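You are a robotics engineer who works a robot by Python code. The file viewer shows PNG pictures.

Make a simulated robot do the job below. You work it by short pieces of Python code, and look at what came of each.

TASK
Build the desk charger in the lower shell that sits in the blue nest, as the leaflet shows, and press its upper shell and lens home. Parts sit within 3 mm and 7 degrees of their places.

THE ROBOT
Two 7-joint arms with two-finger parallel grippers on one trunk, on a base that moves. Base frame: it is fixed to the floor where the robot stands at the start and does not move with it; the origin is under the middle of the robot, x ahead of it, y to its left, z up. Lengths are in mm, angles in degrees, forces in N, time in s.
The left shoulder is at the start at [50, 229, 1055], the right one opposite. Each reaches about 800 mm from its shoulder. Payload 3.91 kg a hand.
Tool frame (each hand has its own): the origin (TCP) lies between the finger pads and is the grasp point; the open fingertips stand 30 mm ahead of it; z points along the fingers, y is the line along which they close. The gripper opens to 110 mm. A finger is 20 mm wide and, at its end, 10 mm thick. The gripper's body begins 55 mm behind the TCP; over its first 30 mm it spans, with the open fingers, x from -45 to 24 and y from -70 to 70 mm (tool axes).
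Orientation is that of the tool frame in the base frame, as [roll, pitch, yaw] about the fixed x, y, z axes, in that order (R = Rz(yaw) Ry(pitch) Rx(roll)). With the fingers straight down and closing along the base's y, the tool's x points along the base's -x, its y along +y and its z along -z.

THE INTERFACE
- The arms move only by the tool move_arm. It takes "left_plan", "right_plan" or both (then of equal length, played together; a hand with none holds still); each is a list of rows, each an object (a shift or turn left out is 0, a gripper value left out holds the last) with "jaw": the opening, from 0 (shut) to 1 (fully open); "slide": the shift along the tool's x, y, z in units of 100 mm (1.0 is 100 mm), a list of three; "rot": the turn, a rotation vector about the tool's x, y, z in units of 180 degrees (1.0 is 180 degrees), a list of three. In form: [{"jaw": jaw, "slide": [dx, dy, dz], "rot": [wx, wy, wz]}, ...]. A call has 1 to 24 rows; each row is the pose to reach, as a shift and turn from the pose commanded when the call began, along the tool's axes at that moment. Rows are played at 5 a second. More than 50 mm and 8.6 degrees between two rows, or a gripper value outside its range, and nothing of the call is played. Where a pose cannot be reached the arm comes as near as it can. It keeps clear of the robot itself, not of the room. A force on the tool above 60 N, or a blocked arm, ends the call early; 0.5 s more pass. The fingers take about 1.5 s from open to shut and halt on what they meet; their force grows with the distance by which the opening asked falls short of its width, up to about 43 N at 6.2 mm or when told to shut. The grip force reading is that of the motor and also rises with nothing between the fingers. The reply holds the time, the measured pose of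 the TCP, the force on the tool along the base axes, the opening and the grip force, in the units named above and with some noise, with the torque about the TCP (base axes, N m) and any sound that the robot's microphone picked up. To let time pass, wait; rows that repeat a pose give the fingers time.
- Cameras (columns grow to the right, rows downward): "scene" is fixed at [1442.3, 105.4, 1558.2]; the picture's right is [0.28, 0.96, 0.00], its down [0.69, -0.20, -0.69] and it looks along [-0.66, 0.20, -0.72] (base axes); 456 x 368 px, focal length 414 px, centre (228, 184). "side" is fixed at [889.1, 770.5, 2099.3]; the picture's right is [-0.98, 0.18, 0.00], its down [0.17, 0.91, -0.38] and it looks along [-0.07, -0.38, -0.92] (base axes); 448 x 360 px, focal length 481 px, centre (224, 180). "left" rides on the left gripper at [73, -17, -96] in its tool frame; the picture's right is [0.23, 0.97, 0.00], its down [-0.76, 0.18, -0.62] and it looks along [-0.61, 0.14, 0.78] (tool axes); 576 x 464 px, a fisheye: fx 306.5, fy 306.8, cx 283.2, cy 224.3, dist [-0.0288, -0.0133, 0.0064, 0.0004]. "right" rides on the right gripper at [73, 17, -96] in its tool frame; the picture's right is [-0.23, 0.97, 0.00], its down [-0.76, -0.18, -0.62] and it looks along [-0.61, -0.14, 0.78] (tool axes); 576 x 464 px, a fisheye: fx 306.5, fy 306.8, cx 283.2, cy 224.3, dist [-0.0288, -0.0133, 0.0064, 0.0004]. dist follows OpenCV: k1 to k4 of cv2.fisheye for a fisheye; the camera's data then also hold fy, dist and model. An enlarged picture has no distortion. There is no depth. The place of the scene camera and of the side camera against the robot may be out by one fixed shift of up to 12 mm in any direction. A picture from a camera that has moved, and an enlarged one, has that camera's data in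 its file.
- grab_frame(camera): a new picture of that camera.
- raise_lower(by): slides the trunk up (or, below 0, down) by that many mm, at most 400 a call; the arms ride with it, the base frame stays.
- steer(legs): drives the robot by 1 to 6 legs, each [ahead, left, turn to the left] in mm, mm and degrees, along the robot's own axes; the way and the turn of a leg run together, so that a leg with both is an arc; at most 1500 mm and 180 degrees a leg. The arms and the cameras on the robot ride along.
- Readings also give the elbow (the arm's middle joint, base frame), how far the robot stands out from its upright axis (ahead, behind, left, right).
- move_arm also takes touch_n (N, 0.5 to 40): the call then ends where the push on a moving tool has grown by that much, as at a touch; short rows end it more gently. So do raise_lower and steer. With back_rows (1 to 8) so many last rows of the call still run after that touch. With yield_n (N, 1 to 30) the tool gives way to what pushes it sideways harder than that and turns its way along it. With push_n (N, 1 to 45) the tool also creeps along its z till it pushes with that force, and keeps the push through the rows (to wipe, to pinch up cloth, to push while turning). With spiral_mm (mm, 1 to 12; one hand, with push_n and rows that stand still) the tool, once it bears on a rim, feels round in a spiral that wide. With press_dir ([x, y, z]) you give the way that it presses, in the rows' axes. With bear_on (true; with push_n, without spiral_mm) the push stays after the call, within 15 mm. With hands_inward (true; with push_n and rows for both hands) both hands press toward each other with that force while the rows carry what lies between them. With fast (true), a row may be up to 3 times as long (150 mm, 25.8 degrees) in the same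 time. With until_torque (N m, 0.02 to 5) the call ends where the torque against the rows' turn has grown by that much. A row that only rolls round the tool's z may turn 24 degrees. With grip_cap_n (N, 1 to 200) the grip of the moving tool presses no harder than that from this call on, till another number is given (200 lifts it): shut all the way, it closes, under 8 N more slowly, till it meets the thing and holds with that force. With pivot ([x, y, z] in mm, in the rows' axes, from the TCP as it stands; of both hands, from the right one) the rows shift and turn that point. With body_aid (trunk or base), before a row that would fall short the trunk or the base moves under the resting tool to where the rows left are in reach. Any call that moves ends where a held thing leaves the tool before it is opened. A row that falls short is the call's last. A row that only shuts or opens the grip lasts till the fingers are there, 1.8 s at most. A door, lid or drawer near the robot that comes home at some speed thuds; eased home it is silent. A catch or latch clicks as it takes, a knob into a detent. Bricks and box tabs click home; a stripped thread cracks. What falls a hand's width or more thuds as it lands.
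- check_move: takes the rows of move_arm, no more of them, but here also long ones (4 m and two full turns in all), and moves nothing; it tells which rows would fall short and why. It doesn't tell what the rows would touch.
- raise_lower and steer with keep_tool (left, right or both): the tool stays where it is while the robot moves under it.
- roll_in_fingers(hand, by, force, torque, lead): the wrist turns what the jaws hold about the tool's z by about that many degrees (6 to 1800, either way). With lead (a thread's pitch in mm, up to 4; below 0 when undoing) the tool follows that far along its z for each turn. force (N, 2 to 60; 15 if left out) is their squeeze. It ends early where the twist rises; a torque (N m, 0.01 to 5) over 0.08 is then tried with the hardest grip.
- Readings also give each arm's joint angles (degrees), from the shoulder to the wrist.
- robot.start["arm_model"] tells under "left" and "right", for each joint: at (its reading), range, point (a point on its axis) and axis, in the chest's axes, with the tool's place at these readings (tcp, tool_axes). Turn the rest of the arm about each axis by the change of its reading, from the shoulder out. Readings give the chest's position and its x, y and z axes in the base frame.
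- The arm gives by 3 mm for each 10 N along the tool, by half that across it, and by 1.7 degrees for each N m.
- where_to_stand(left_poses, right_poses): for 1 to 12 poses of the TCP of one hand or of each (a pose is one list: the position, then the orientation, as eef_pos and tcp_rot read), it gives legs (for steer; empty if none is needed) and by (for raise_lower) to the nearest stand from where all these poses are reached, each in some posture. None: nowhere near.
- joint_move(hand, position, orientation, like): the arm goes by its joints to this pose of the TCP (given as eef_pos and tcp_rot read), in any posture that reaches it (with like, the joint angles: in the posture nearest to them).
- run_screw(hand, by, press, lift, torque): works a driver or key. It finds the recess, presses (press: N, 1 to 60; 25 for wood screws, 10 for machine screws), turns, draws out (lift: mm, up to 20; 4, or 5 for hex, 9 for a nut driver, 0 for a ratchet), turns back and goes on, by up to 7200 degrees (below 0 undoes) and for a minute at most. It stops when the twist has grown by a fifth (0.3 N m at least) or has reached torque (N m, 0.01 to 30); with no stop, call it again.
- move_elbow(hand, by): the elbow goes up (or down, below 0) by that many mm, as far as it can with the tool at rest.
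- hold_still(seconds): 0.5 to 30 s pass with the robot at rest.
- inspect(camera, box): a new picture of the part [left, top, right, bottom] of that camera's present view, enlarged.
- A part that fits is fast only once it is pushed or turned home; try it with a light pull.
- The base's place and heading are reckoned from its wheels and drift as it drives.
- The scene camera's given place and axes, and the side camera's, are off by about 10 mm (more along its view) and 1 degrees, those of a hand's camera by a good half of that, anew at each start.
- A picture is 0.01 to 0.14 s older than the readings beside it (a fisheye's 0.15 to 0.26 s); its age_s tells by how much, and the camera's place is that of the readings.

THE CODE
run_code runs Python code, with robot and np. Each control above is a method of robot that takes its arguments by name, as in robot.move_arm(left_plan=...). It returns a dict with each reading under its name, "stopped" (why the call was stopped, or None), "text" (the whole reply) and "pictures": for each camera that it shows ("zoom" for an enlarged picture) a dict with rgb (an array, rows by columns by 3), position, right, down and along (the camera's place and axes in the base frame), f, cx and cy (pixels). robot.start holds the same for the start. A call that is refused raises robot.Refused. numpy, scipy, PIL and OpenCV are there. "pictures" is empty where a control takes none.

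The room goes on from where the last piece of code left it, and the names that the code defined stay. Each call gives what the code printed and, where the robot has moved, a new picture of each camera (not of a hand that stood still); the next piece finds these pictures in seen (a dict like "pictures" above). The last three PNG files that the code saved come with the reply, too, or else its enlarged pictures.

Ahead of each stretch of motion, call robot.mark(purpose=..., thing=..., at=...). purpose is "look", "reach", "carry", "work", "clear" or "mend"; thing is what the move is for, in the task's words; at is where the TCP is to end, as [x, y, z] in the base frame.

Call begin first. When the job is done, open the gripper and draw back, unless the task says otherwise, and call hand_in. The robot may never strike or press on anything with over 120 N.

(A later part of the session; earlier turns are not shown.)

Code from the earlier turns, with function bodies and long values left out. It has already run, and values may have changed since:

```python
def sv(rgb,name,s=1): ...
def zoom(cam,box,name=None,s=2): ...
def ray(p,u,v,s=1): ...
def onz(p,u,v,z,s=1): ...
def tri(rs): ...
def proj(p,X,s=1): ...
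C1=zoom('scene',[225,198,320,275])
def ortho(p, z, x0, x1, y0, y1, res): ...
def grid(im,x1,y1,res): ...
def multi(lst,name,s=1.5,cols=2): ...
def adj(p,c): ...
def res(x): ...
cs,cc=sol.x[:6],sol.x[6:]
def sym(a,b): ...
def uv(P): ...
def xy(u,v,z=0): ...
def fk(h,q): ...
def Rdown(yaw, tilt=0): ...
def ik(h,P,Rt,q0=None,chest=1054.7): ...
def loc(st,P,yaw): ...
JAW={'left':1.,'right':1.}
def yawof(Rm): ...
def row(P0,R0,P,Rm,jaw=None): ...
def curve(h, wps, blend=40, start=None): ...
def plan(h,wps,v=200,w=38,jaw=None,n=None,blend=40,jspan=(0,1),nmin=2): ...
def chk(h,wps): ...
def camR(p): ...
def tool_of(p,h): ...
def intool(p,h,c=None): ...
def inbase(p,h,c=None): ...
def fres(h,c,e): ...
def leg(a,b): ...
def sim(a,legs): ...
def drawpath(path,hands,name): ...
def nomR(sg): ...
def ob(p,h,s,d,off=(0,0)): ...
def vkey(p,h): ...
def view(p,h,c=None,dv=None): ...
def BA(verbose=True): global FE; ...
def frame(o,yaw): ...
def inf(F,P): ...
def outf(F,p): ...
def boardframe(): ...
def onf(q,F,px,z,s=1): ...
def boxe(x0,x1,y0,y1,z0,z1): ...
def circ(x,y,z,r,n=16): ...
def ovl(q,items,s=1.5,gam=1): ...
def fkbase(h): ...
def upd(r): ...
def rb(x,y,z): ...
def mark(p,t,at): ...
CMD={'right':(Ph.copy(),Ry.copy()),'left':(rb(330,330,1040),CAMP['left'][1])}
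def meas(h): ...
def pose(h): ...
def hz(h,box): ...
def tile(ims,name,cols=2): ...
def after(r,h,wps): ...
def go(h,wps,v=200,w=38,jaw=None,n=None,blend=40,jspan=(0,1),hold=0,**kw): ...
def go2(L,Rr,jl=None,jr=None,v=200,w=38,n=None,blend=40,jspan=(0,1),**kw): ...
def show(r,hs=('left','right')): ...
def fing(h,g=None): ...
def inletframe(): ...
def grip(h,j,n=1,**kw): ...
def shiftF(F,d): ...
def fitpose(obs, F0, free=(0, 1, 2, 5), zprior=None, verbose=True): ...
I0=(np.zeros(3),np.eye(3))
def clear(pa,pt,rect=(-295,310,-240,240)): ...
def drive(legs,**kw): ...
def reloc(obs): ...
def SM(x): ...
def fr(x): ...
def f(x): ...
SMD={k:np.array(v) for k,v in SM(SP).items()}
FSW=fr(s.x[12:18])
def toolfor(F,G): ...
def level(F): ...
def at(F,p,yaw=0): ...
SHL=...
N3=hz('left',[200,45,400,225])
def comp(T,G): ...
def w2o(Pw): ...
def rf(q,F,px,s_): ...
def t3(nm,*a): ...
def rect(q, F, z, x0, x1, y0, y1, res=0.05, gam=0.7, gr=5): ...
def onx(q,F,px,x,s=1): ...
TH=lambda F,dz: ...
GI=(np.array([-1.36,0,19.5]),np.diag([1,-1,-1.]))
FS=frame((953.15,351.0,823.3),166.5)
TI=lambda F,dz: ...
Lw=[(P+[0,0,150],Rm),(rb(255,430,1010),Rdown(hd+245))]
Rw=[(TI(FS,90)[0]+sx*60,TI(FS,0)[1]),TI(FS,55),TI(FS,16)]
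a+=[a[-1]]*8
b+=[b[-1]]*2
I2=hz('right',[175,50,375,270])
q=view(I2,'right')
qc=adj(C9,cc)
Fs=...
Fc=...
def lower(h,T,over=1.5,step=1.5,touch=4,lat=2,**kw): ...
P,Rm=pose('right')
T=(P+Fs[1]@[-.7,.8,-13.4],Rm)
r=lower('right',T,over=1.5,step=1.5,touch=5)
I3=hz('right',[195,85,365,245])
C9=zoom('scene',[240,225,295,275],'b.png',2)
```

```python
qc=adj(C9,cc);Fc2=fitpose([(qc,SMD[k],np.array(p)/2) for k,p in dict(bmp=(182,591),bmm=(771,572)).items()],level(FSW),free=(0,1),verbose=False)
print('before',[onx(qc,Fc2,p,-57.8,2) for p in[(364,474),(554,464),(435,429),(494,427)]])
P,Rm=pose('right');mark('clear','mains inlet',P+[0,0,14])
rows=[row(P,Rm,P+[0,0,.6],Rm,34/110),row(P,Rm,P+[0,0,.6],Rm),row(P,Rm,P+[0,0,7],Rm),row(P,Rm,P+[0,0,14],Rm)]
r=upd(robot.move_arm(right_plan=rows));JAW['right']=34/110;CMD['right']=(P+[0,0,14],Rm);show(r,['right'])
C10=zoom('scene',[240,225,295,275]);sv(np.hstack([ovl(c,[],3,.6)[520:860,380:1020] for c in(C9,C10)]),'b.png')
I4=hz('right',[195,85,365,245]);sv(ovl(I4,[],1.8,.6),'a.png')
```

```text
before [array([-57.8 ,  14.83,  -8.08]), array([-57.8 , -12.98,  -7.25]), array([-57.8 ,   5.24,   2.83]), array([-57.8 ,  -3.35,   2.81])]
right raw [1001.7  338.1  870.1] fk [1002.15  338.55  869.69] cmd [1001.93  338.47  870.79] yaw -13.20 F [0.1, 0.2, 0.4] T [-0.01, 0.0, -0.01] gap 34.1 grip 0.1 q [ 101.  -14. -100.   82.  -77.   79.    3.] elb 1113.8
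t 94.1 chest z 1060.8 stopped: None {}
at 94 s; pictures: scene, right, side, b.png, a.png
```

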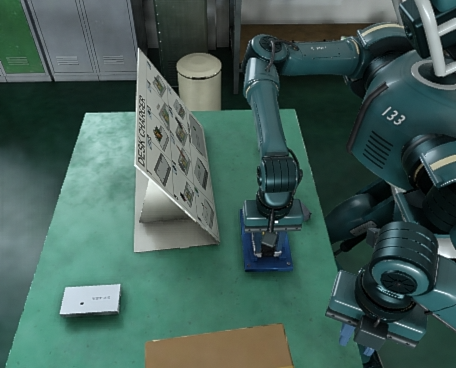

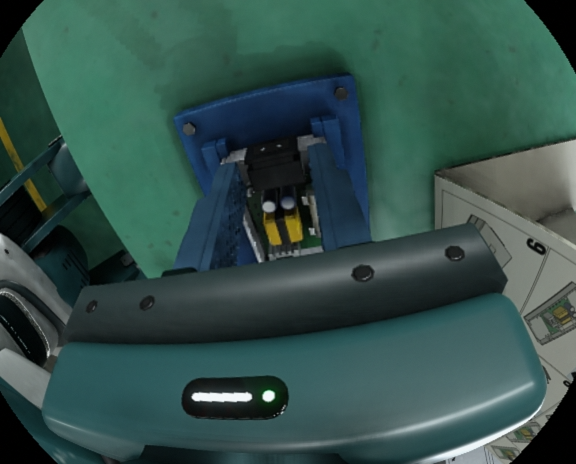

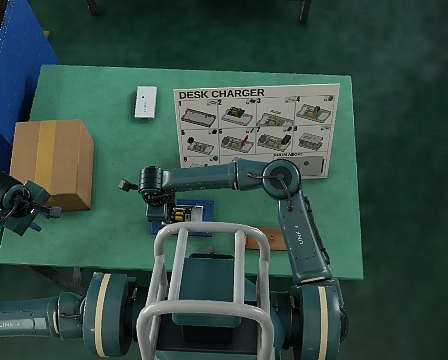

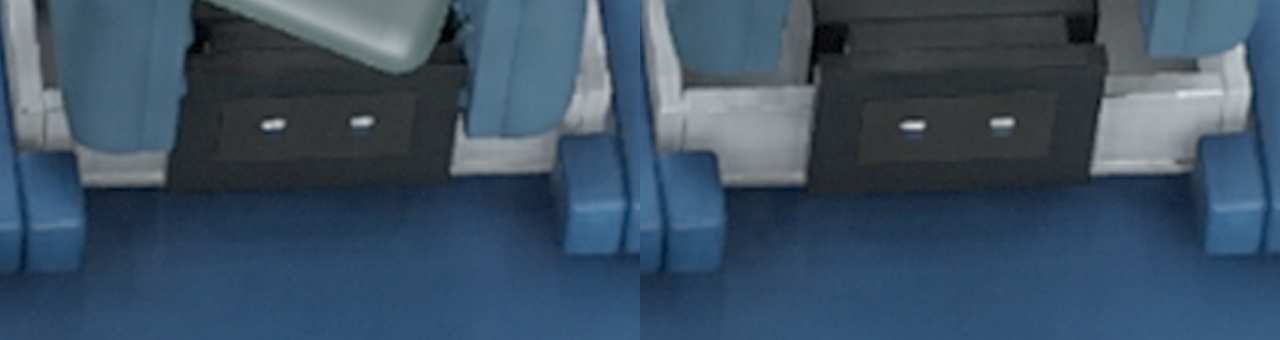

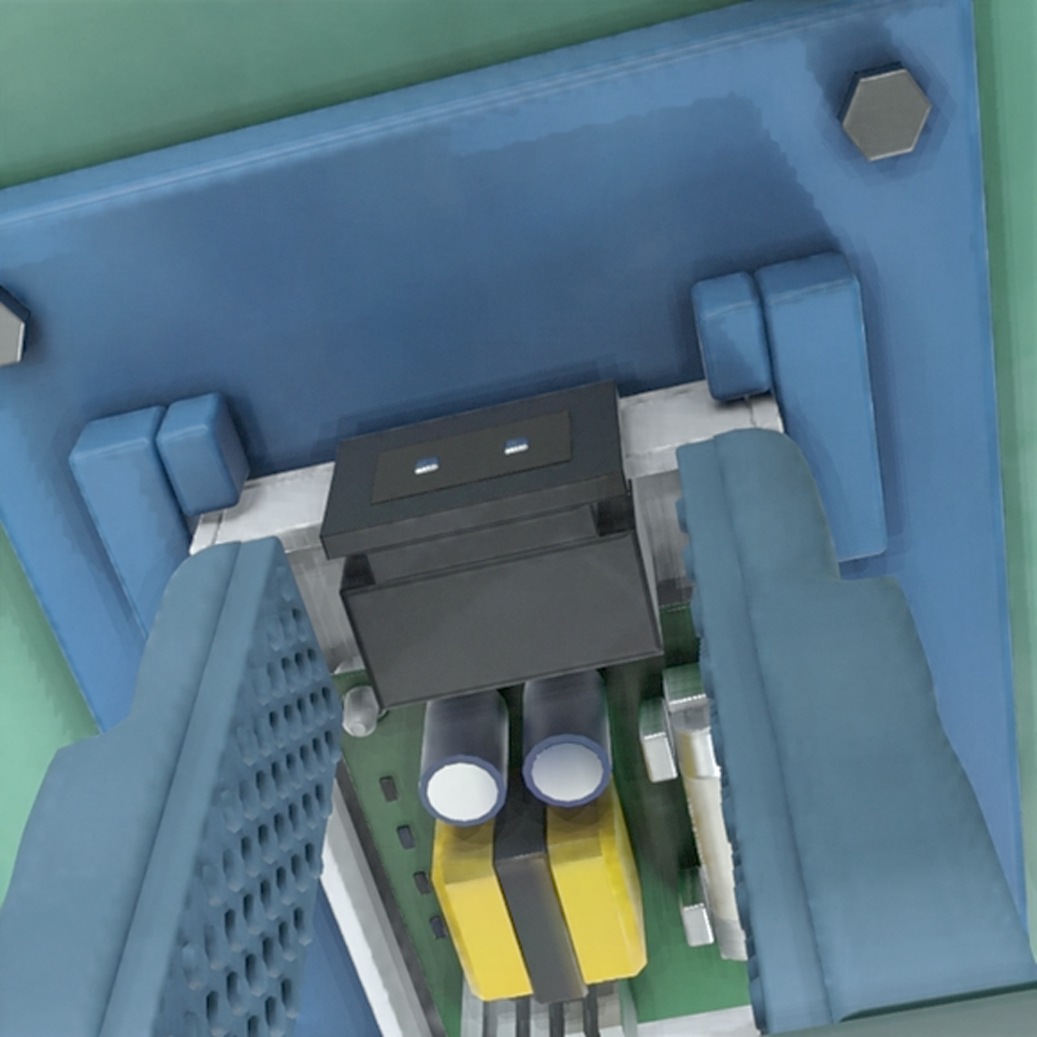

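```python
I5=hz('right',[175,70,375,260]);q5=view(I5,'right');q=view(I4,'right')
Fs=fitpose([(q,SMD[k],np.array(p)/1.8) for k,p in dict(bmp=(886,113),c1=(567,771),c2=(462,790),pmm=(361,727),cmm=(191,549)).items()]+[(q,(-75.5,-42.5+0,-10.05),np.array((-8,331))/1.8)],Fs)
IM2=dict(f1=(9.5,13.8,0),f2=(9.5,-13.8,0),r1=(-9.5,13.8,0),r2=(-9.5,-13.8,0),b1=(9.5,13.8,-20.8),b2=(9.5,-13.8,-20.8))
Fi=fitpose([(q,IM2[k],np.array(p)/1.8) for k,p in dict(f1=(320,533),f2=(625,473),r1=(383,708),r2=(663,654),b1=(339,439),b2=(617,381)).items()],at(Fs,(-48.3,0,11),180),free=range(6));print('inlet',inf(Fs,Fi[0]))
print('wall bottom',[onx(q,Fs,p,-54.83,1.8) for p in[(290,469),(660,388)]],'wall top',[onx(q,Fs,p,-54.83,1.8) for p in[(290,529),(655,448)]])
# floor level from the first shell pictures: foot of the flat boss and of the ribs
q3=view(N3,'left');F3_=fitpose([(q3,SMD[k],np.array(p)/2) for k,p in dict(cpp=(240,189),cpm=(1004,388),ppp=(302,680)).items()],FS)
print('rib foot',[onx(q3,F3_,p,x,2) for p,x in[((302,458),34.5),((803,580),34.5)]])
qC1=adj(C1,cc);print('usb wall inside',[onx(qC1,FSW,p,52.4,2.5) for p in[(345,204),(345,238),(450,226),(450,236)]])
```

```text
fit [953.33 351.41 826.91] yaw 166.85 tilt [0. 0.] rms 1.25 max 2.6
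fit [1000.29  339.84  838.35] yaw -14.02 tilt [ 0.22 -0.1 ] rms 1.00 max 1.7
inlet [-48.36   0.57  11.44]
wall bottom [array([-54.83, -19.93, -12.45]), array([-54.83,  18.57, -11.51])] wall top [array([-54.83, -18.31,   1.69]), array([-54.83,  17.23,   1.87])]
fit [953.64 351.36 823.89] yaw 166.68 tilt [0. 0.] rms 0.49 max 0.8
rib foot [array([ 34.5 ,  22.74, -13.33]), array([ 34.5 , -22.79, -12.12])]
usb wall inside [array([52.4 , 21.61,  0.29]), array([ 52.4 ,  21.04, -10.17]), array([52.4 ,  0.61, -7.47]), array([ 52.4 ,   0.39, -10.57])]
at 94 s; pictures: 223_zoom.png
```

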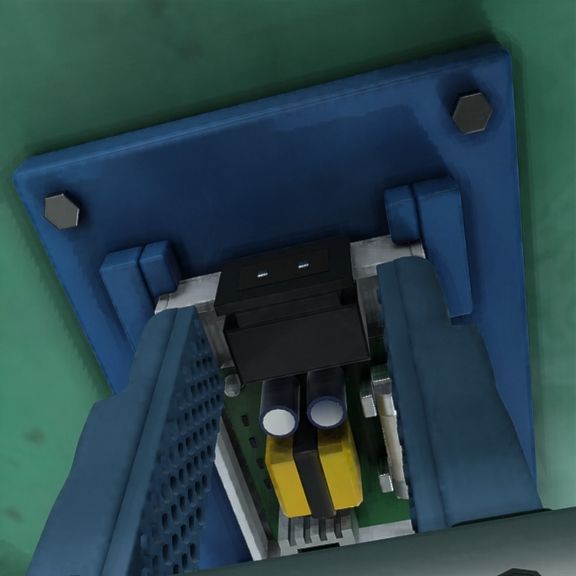

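```python
P,Rm=pose('right');mark('work','mains inlet',P-[0,0,4]);f0=fkbase('right')[0]
rows=[row(P,Rm,P,Rm,7/110)]+[row(P,Rm,P-[0,0,z],Rm) for z in(2,4,6,8,9.5,9.5,9.5)]
r=upd(robot.move_arm(right_plan=rows));JAW['right']=7/110;CMD['right']=(P-[0,0,9.5],Rm);show(r,['right']);print('sank',f0-fkbase('right')[0])
C11=zoom('scene',[240,225,295,275]);sv(np.hstack([ovl(c,[],3,.6)[520:860,380:1020] for c in(C10,C11)]),'b.png')
```

```text
right raw [1002.3  339.1  866.4] fk [1002.58  339.12  865.04] cmd [1001.93  338.47  861.29] yaw -13.20 F [-2.4, 0.4, 13.6] T [0.04, 0.06, 0.02] gap 8.0 grip 0.1 q [ 100.  -14. -101.   82.  -78.   78.    3.] elb 1112.1
t 96.3 chest z 1060.5 stopped: None {'left_mean force': [0.13, 0.27, -0.18], 'right_mean force': [-1.56, 0.75, 13.92]}
sank [-0.43 -0.58  4.65]
at 96 s; pictures: scene, right, side, b.png
```

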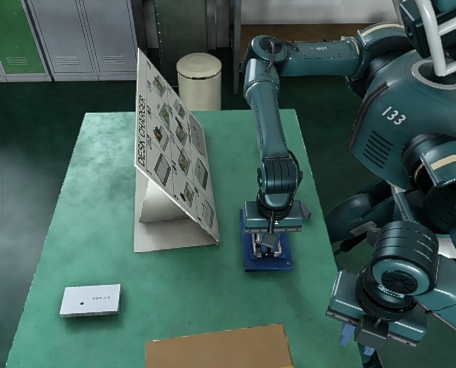

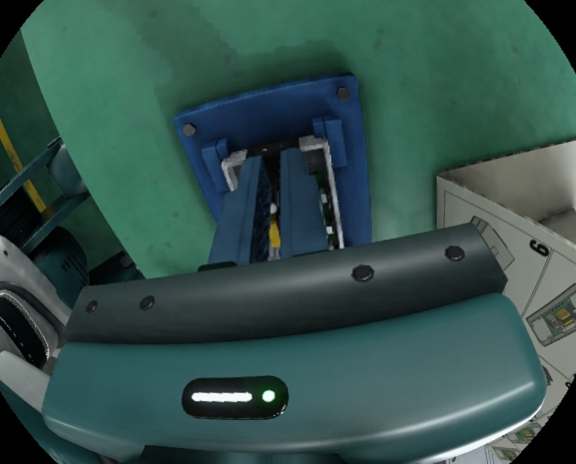

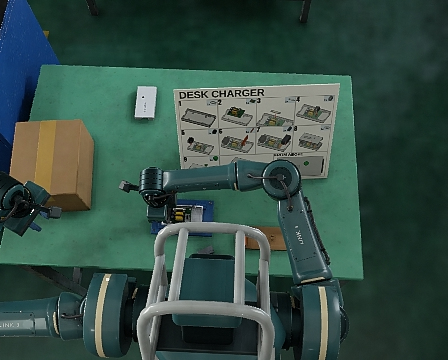

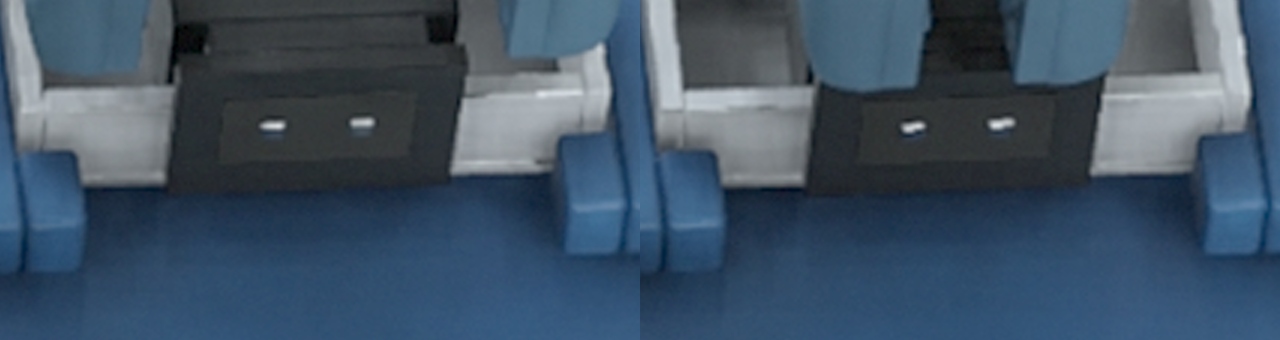

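```python
P,Rm=pose('right');FHr=frame((729.6,454.6,810.3),166.4);Fb=at(FHr,(-62.05,.1,14.2),180);Rb_=Rdown(yawof(Fb[1]))
mark('reach','barrier',Fb[0]+[0,0,23])
r=go('right',[(np.r_[P[:2],900],Rm),(Fb[0]+[0,0,72],Rb_),(Fb[0]+[0,0,44],Rb_)],v=160,blend=25,jaw=64/110,jspan=(.25,.35),hold=2)
B1=hz('right',[170,60,380,250]);sv(ovl(view(B1,'right'),[(Fb,boxe(-1.5,1.5,-26,26,-14.2,0),(255,0,0)),(FHr,boxe(-89.5,89.5,-31.7,31.7,0,0),(255,0,0))],2.1,.8),'a.png')
C12=zoom('scene',[238,205,298,272],'b.png',2)
```

```text
right raw [788.4 440.3 868.1] fk [788.38 438.97 867.03] cmd [789.89 439.91 868.5 ] yaw -13.10 F [0.3, 0.4, 0.6] T [0.01, 0.01, -0.01] gap 64.0 grip 0.1 q [ 104.   30. -105.  130.  -85.   76.    8.] elb 1127.0
t 99.0 chest z 1062.3 stopped: None {'left_mean force': [0.04, -0.11, -0.25], 'right_mean force': [0.19, 0.28, -0.31]}
at 99 s; pictures: scene, right, side, a.png, b.png
```

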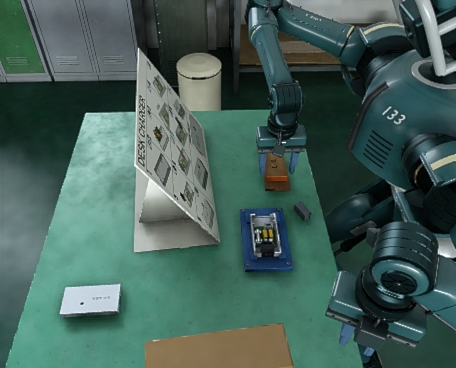

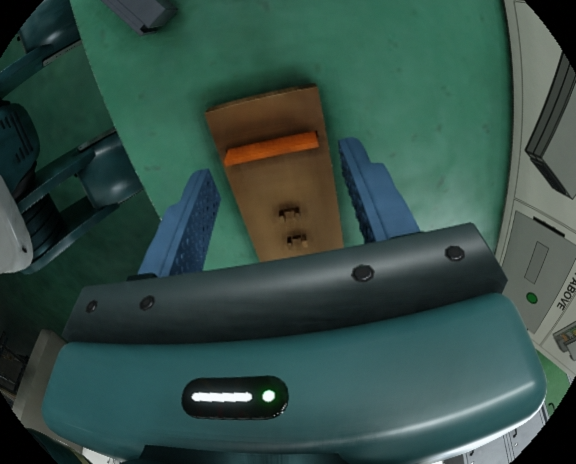

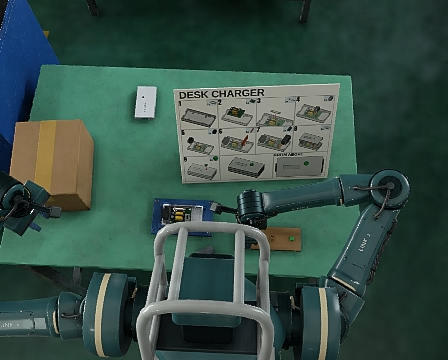

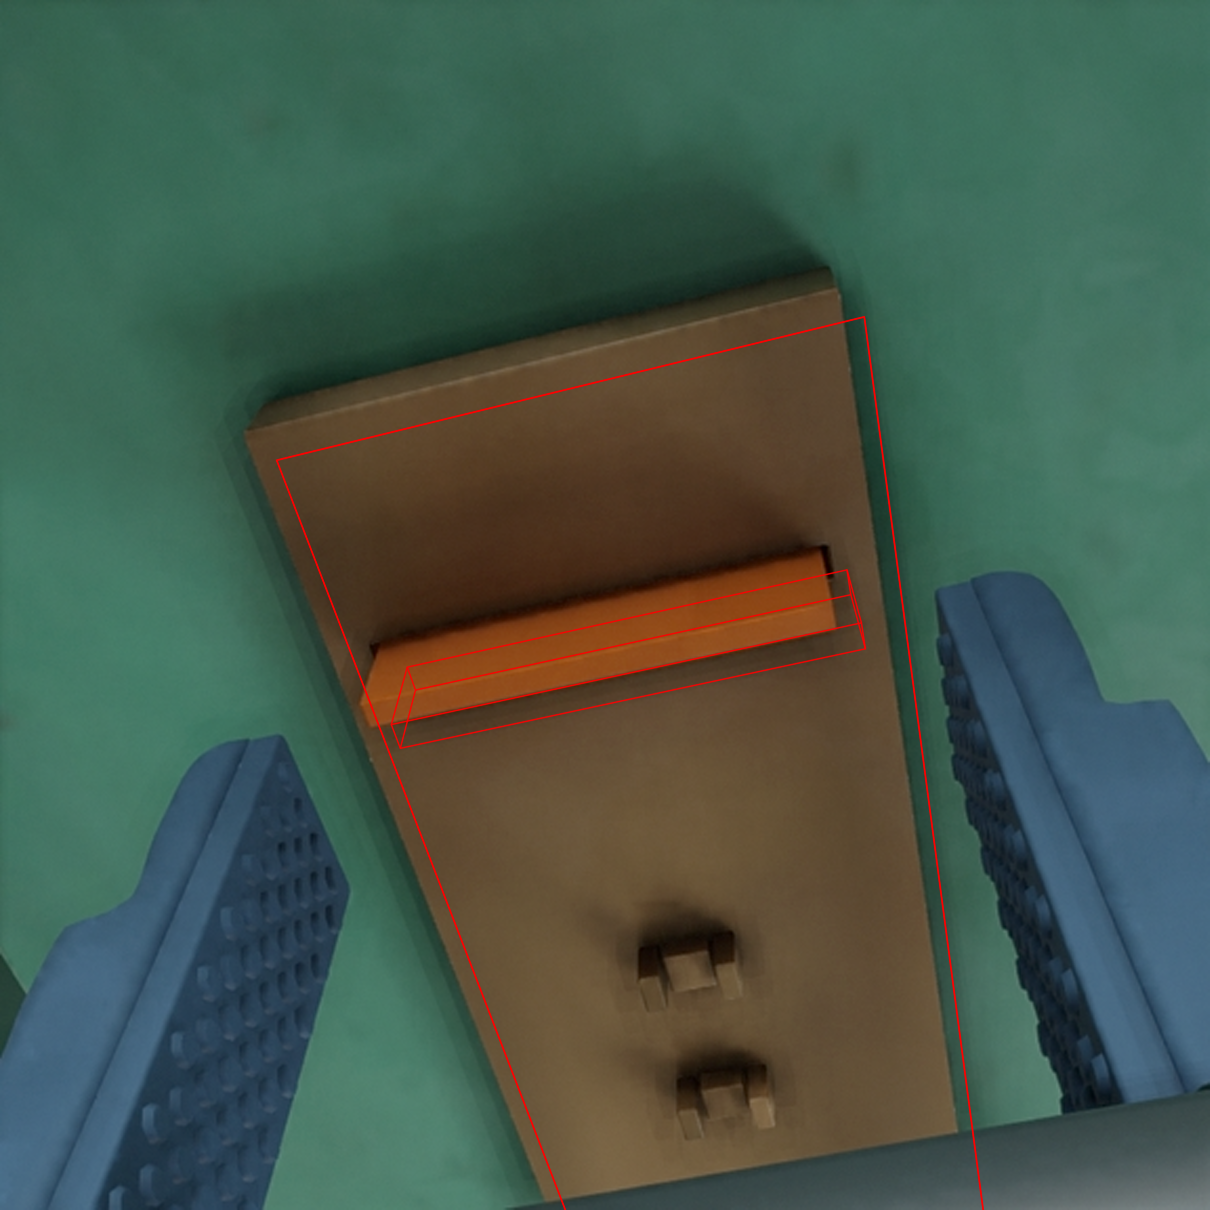

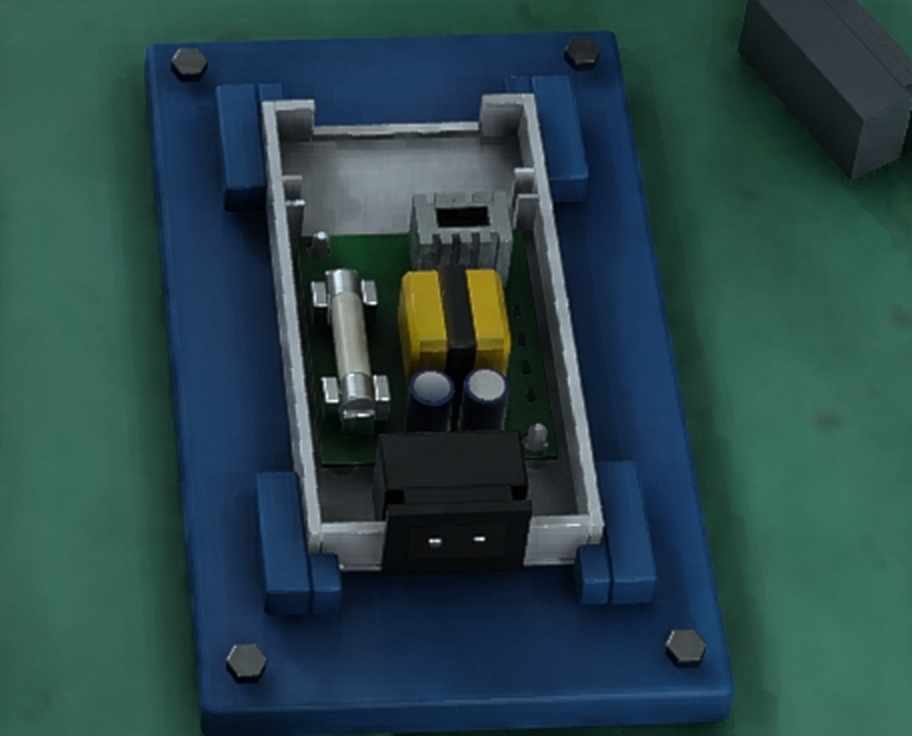

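```python
q=view(B1,'right')
ob_=[(q,m,np.array(p)/2.1) for m,p in[((-89.5,-31.7,0),(246,431)),((-89.5,31.7,0),(839,288)),((-63.55,-25.8,14.2),(360,704)),((-60.55,-25.8,14.2),(370,727)),((-63.55,26,14.2),(831,602)),((-60.55,26,14.2),(836,628)),((-64.05,26.9,0),(826,545)),((-64.05,-26.7,0),(370,644))]]
FHr=fitpose(ob_,FHr);Fb=at(FHr,(-62.05,.1,14.2),180);Rb_=Rdown(yawof(Fb[1]));Pg=Fb[0]+[0,0,23.5];print(Pg)
r=go('right',[(Pg+[0,0,12],Rb_),(Pg,Rb_)],v=45,blend=6,jaw=58/110,jspan=(0,.2),hold=0)
r=grip('right',0,n=2,grip_cap_n=25)
B2=hz('right',[195,115,365,235]);sv(rect(intool(B2,'right'),I0,23.5,-12,22,-34,34,.055),'a.png')
```

```text
fit [733.43 456.66 810.38] yaw 166.01 tilt [0. 0.] rms 0.75 max 1.5
[793.61 441.56 848.08]
right raw [792.7 440.5 846.3] fk [793.12 439.73 846.97] cmd [793.61 441.56 848.08] yaw -13.60 F [-0.1, 0.4, -0.4] T [-0.02, 0.03, -0.01] gap 57.9 grip 0.0 q [ 102.   28. -107.  130.  -89.   75.   10.] elb 1116.8
t 100.2 chest z 1062.3 stopped: None {}
right raw [792.6 440.5 846.4] fk [793.14 440.05 846.97] cmd [793.61 441.56 848.08] yaw -13.60 F [0.4, -0.4, 0.0] T [0.01, -0.02, 0.01] gap 50.9 grip 24.4 q [ 102.   28. -107.  130.  -88.   75.   10.] elb 1116.8
t 101.2 chest z 1062.3 stopped: None {'left_mean force': [-0.08, 0.06, -0.03], 'right_mean force': [0.09, -0.06, 0.07]}
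at 101 s; pictures: scene, right, side, a.png
```

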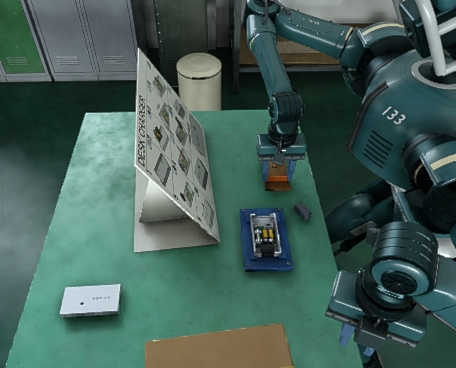

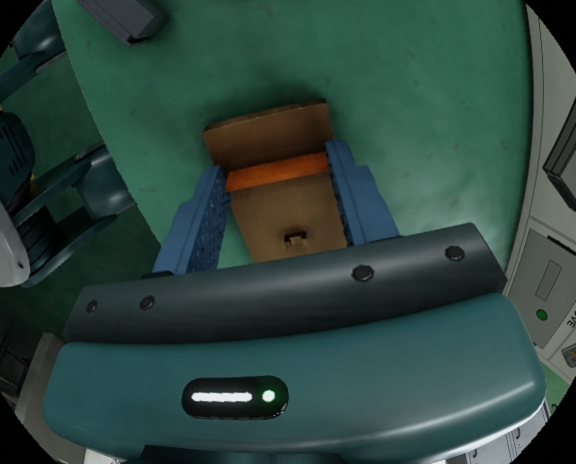

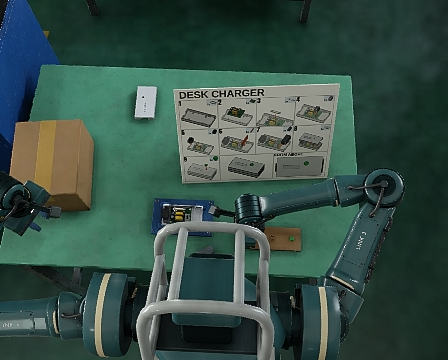

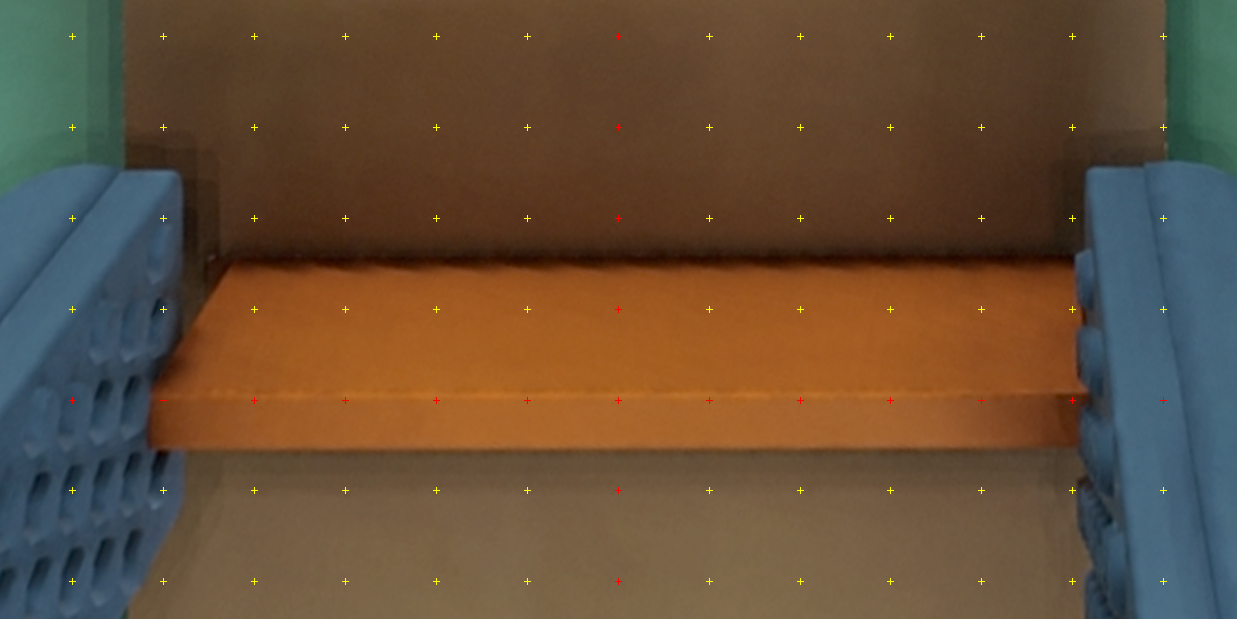

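```python
GR=(np.array([-1.2,0,23.5]),np.diag([1,-1,-1.]));FSr=frame((953.9,351.3,826.2),166.5);P,Rm=pose('right')
TB=lambda F,z:toolfor(at(F,(30.5,0,z),180),GR);mark('carry','barrier',TB(FSr,10)[0])
r=go('right',[(P+[0,0,62],Rm),TB(FSr,58),TB(FSr,26)],v=130,blend=22,hold=2)
B3=hz('right',[180,60,380,255]);sv(ovl(view(B3,'right'),[(FSr,SHL,(255,0,0))],2.3,.7),'a.png')
C13=zoom('scene',[238,200,293,255],'b.png',2);D2=zoom('side',[165,192,220,237],'c.png',2)
```

```text
right raw [924.3 358.7 873.9] fk [926.25 359.56 873.2 ] cmd [925.41 358.14 875.7 ] yaw -13.20 F [0.3, 0.6, 0.2] T [0.01, -0.01, 0.03] gap 50.9 grip 25.5 q [ 103.    1. -101.   99.  -79.   77.    5.] elb 1126.0
t 103.9 chest z 1060.3 stopped: None {'left_mean force': [-0.09, -0.15, -0.06], 'right_mean force': [-0.13, -0.17, -0.3]}
at 104 s; pictures: scene, right, side, a.png, b.png, c.png
```

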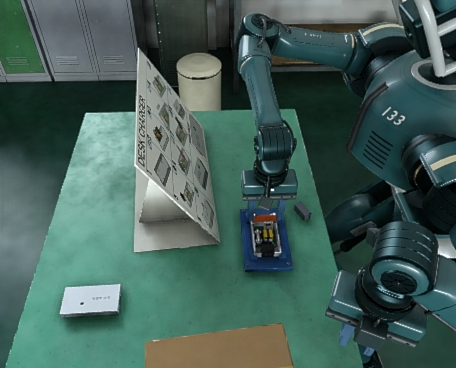

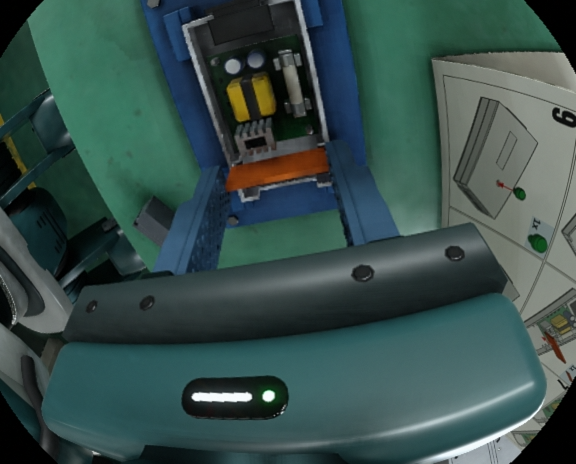

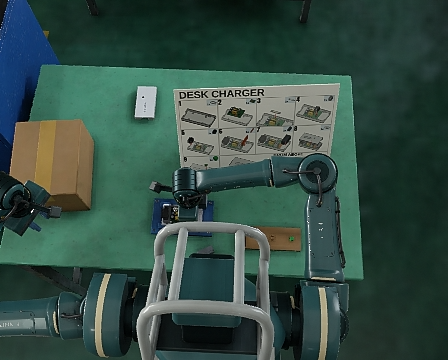

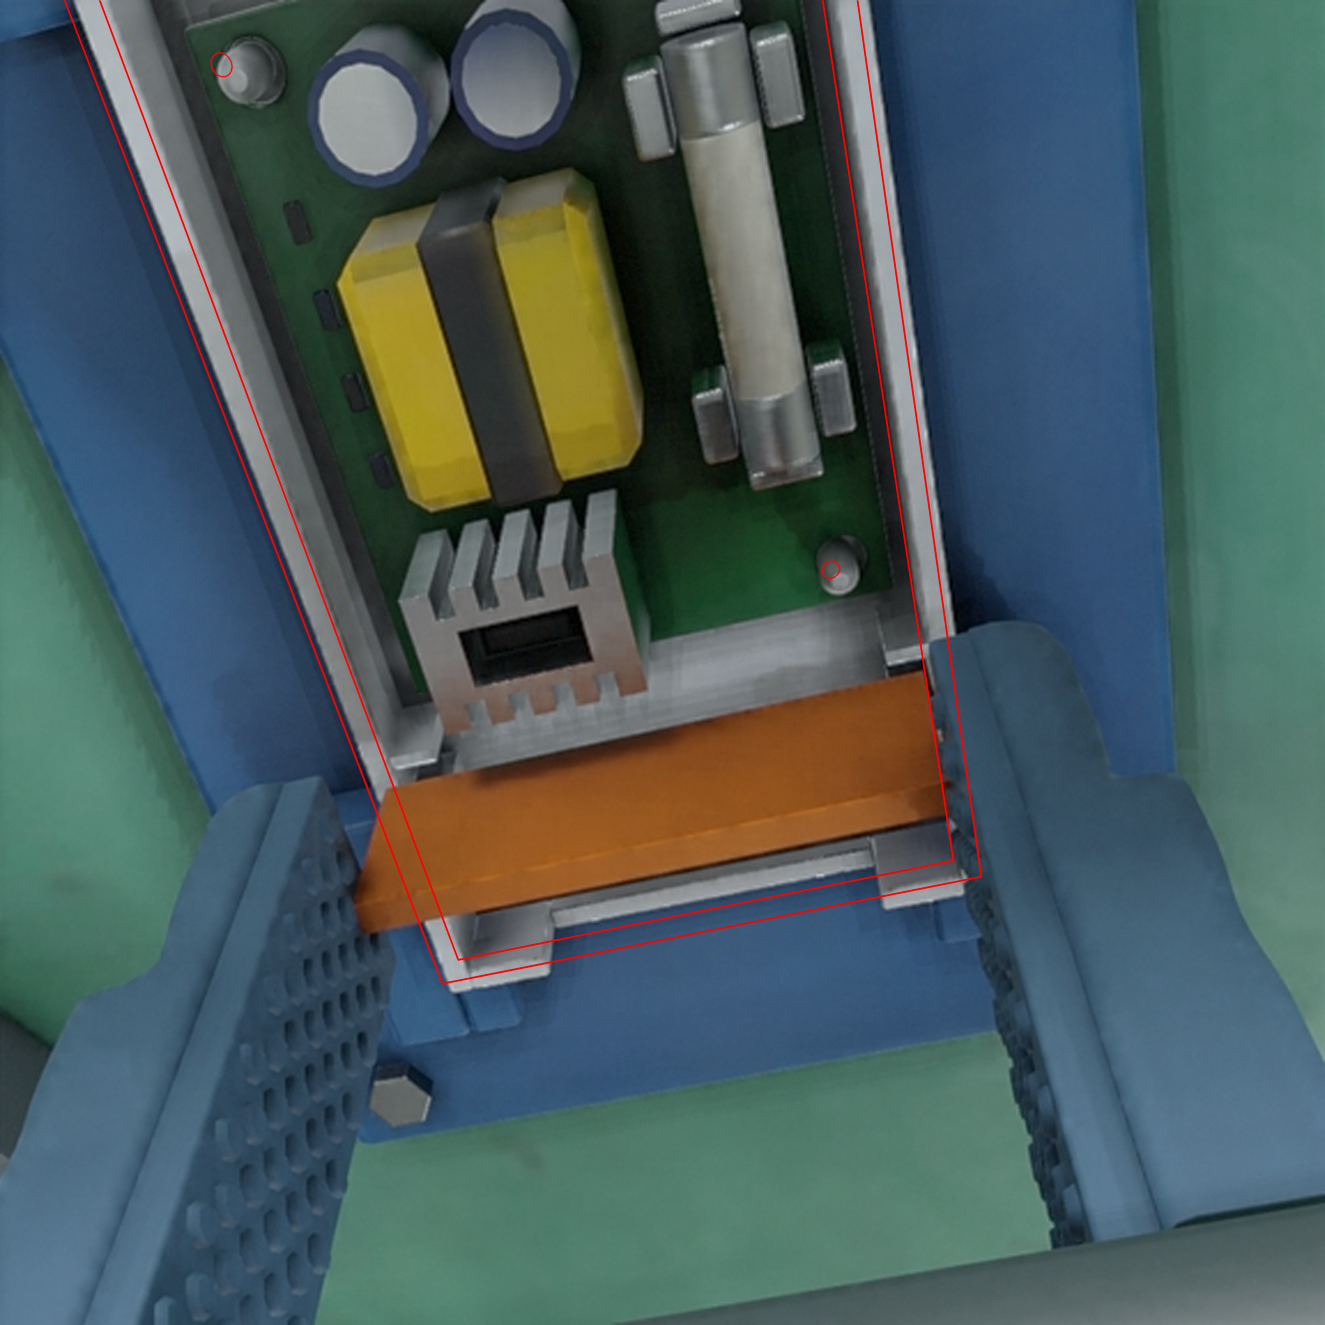

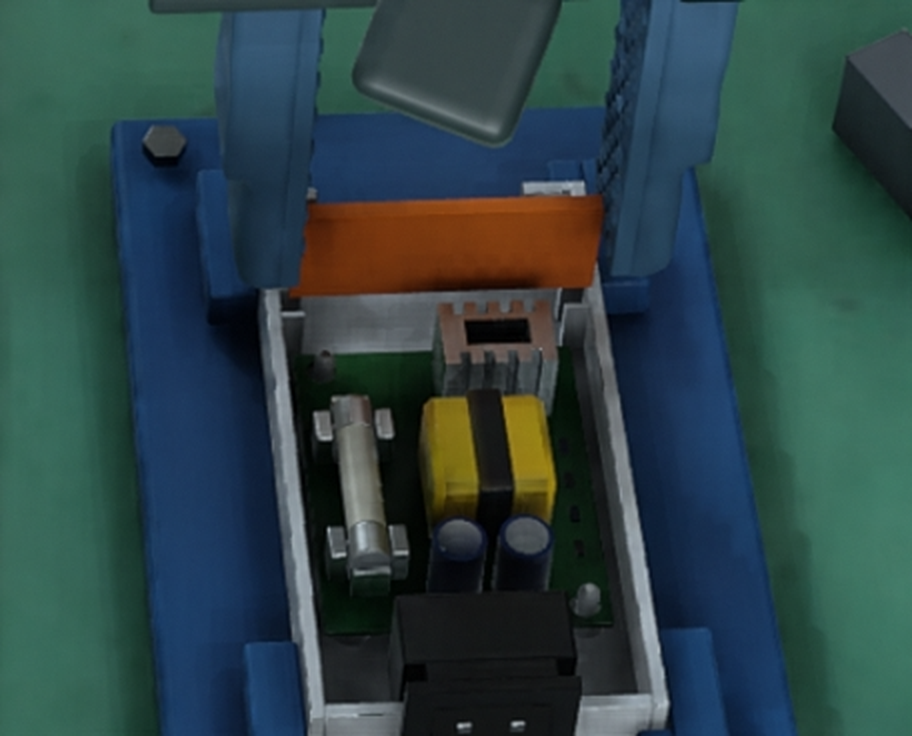

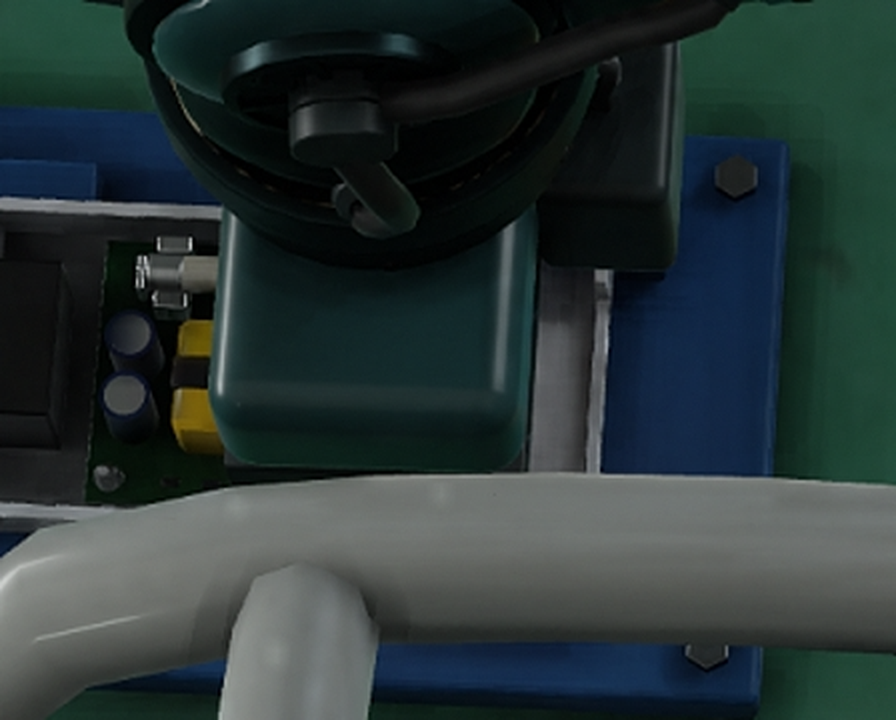

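```python
q=view(B3,'right');qc=adj(C13,cc)
Fs=fitpose([(q,m,np.array(p)/2.3) for m,p in[(SMD['pmm'],(228,71)),(SMD['ppp'],(835,582)),(SMD['cpm'],(451,993)),(SMD['bpm'],(400,1100)),((54.83,-18.4,0),(548,975)),((54.83,18.4,0),(885,908))]],FSr)
print('walls',[onf(q,Fs,p,0,2.3)[:2] for p in[(838,2),(868,2),(928,630),(956,630),(76,2),(113,2),(358,740),(385,740)]])
print('ribs',[onf(q,Fs,p,-1,2.3)[:2] for p in[(436,764),(395,770),(887,667),(920,659)]])
print('by grip',inf(Fs,comp(pose('right'),GR)[0]),yawof(pose('right')[1])+180-yawof(Fs[1]))
qt=intool(B3,'right')
print('bottom in tool',[onx(qt,I0,p,.27,2.3) for p in[(387,790),(923,671)]],'top',[onf(qt,I0,p,23.5,2.3) for p in[(362,934),(945,817),(600,857)]])
Fc=fitpose([(qc,m,np.array(p)/2) for m,p in[(SMD['bpp'],(164,143)),(SMD['cpm'],(584,181)),(SMD['cmp'],(309,718)),(SMD['cmm'],(668,706))]],level(FSW),zprior=(FSW[0][2],.1))
print('scene walls',[onf(qc,Fc,p,0,2)[:2] for p in[(262,300),(277,300),(590,300),(605,300)]])
for x in(28,29,30):print([onx(qc,Fc,p,x,2) for p in[(289,297),(592,287)]],[onx(q,Fs,p,x,2.3) for p in[(923,671),(387,790)]])
sv(rect(q,(Fs[0],Rdown(yawof(Fs[1])+180)),-4,-42,-15,-34,34,.05),'a.png')
```

```text
fit [953.17 350.91 827.15] yaw 166.44 tilt [0. 0.] rms 1.25 max 2.2
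walls [array([-24.11,  26.86]), array([-23.61,  29.05]), array([26.17, 26.69]), array([26.76, 29.21]), array([-36.82, -28.47]), array([-36.2 , -25.79]), array([ 24.76, -28.34]), array([ 25.35, -25.81])]
ribs [array([ 29.36, -22.09]), array([ 29.06, -26.2 ]), array([29.38, 22.47]), array([29.29, 25.62])]
by grip [29.89 -0.52 25.05] 0.0639725557274744
bottom in tool [array([  0.27, -25.58,  44.27]), array([ 0.27, 26.02, 45.  ])] top [array([ -2.61, -26.09,  23.5 ]), array([-2.79, 24.95, 23.5 ]), array([ 0.08, -3.96, 23.5 ])]
fit [925.5  344.65 824.5 ] yaw 166.53 tilt [0. 0.] rms 0.87 max 2.1
scene walls [array([30.64, 29.34]), array([30.54, 26.78]), array([ 28.5 , -26.61]), array([ 28.4 , -29.17])]
[array([28.  , 25.15,  3.92]), array([ 28.  , -26.51,   4.16])] [array([28.  , 25.46,  4.37]), array([ 28.  , -25.82,   5.21])]
[array([29.  , 25.  ,  2.66]), array([ 29.  , -26.75,   2.9 ])] [array([29.  , 25.57,  2.26]), array([ 29.  , -26.45,   3.11])]
[array([30.  , 24.85,  1.4 ]), array([ 30.  , -26.99,   1.64])] [array([30.  , 25.67,  0.15]), array([ 30.  , -27.08,   1.01])]
at 104 s; pictures: a.png
```

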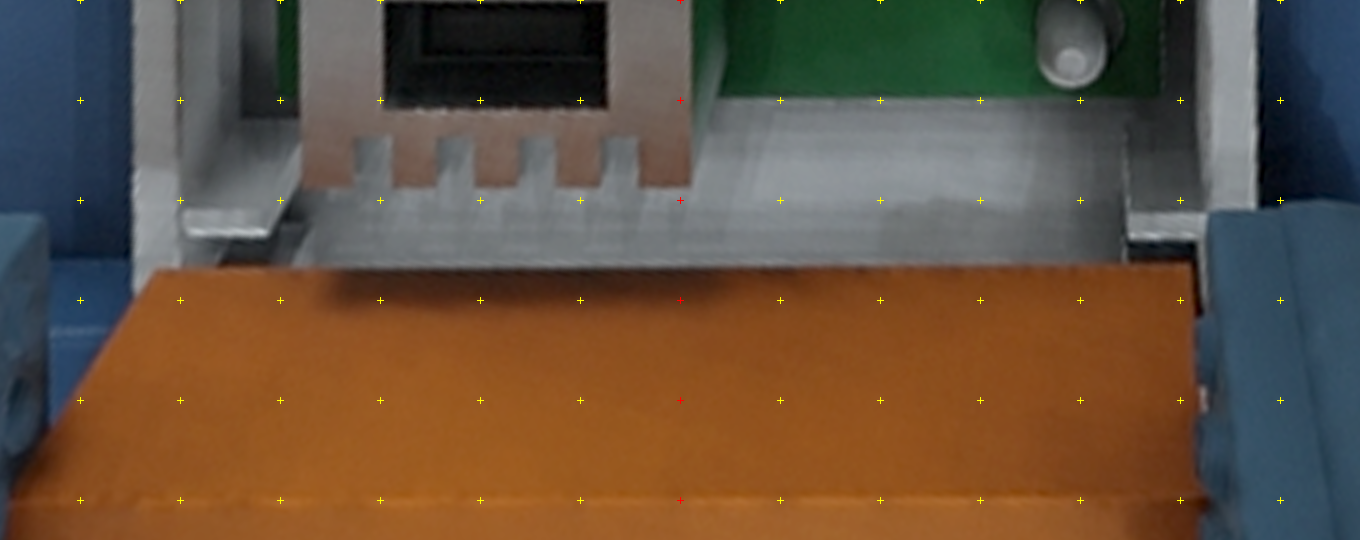

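```python
q3=view(N3,'left')
t3('near rib +y, -x top corner',(q3,F3_,(277,593),2),(q,Fs,(885,652),2.3))
t3('near rib -y, -x top corner',(q3,F3_,(793,711),2),(q,Fs,(432,750),2.3))
for z in(0,-1):print(z,[onf(q3,F3_,p,z,2)[:2] for p in[(277,593),(280,572),(288,517),(291,499),(793,711),(826,641),(829,626)]],onf(qc,Fc,(293,313),z,2))
sv(rect(q3,(F3_[0],Rdown(yawof(F3_[1]))),0,18,42,-32,32,.05,gam=.8),'a.png')
```

```text
near rib +y, -x top corner [27.37 22.46  0.06] [0.0, 0.0]
near rib -y, -x top corner [ 27.25 -21.97   0.42] [0.3, 0.3]
0 [array([27.35, 22.44]), array([29.1 , 22.44]), array([33.55, 22.43]), array([34.97, 22.4 ]), array([ 27.08, -22.44]), array([ 33.52, -22.95]), array([ 34.78, -22.73])] [27.63 24.3   0.  ]
-1 [array([26.98, 22.5 ]), array([28.75, 22.5 ]), array([33.23, 22.49]), array([34.66, 22.46]), array([ 26.71, -22.76]), array([ 33.21, -23.27]), array([ 34.47, -23.05])] [28.41 24.18 -1.  ]
at 104 s; pictures: a.png
```

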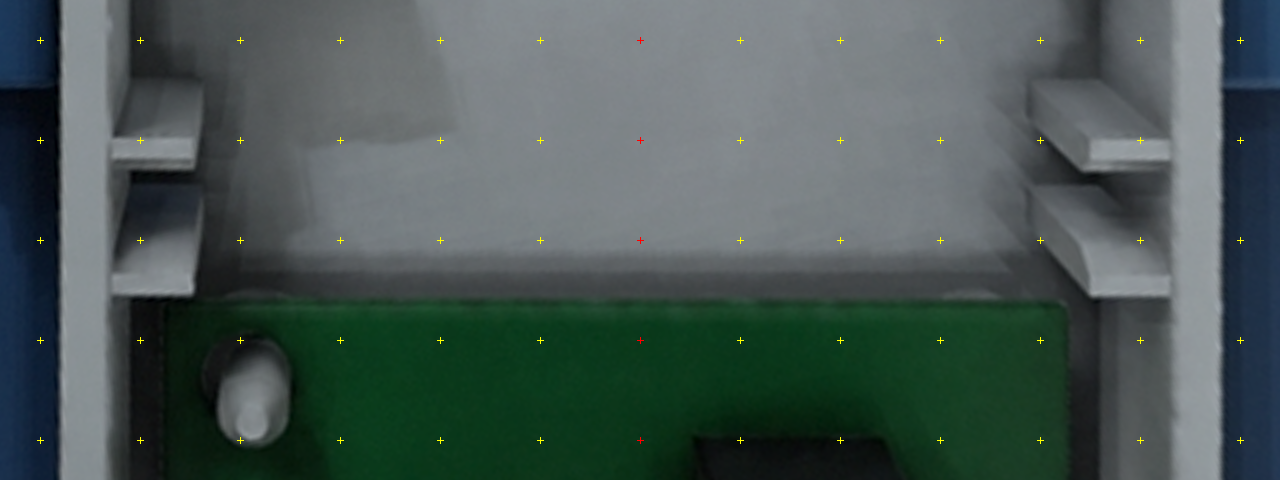

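```python
P,Rm=pose('right');T=(P+Fs[1]@[1.25,.7,-14.3],Rm)
r=lower('right',T,over=1.5,step=1.6,touch=4,lat=3)
B4=hz('right',[190,70,370,245]);sv(ovl(B4,[],1.8,.7),'a.png')
C14=zoom('scene',[238,200,293,255],'b.png',2)
```

```text
right raw [924.7 356.6 859.7] fk [923.92 357.52 858.95] cmd [924.03 357.75 859.9 ] yaw -13.00 F [-0.3, 2.2, 0.9] T [0.09, -0.01, -0.03] gap 50.9 grip 25.3 q [ 102.    1. -103.   99.  -80.   76.    5.] elb 1119.7
t 106.7 chest z 1060.3 stopped: None {}
sank [ 2.34  2.04 14.25] of 14.299999999999955
at 107 s; pictures: scene, right, side, a.png, b.png
```

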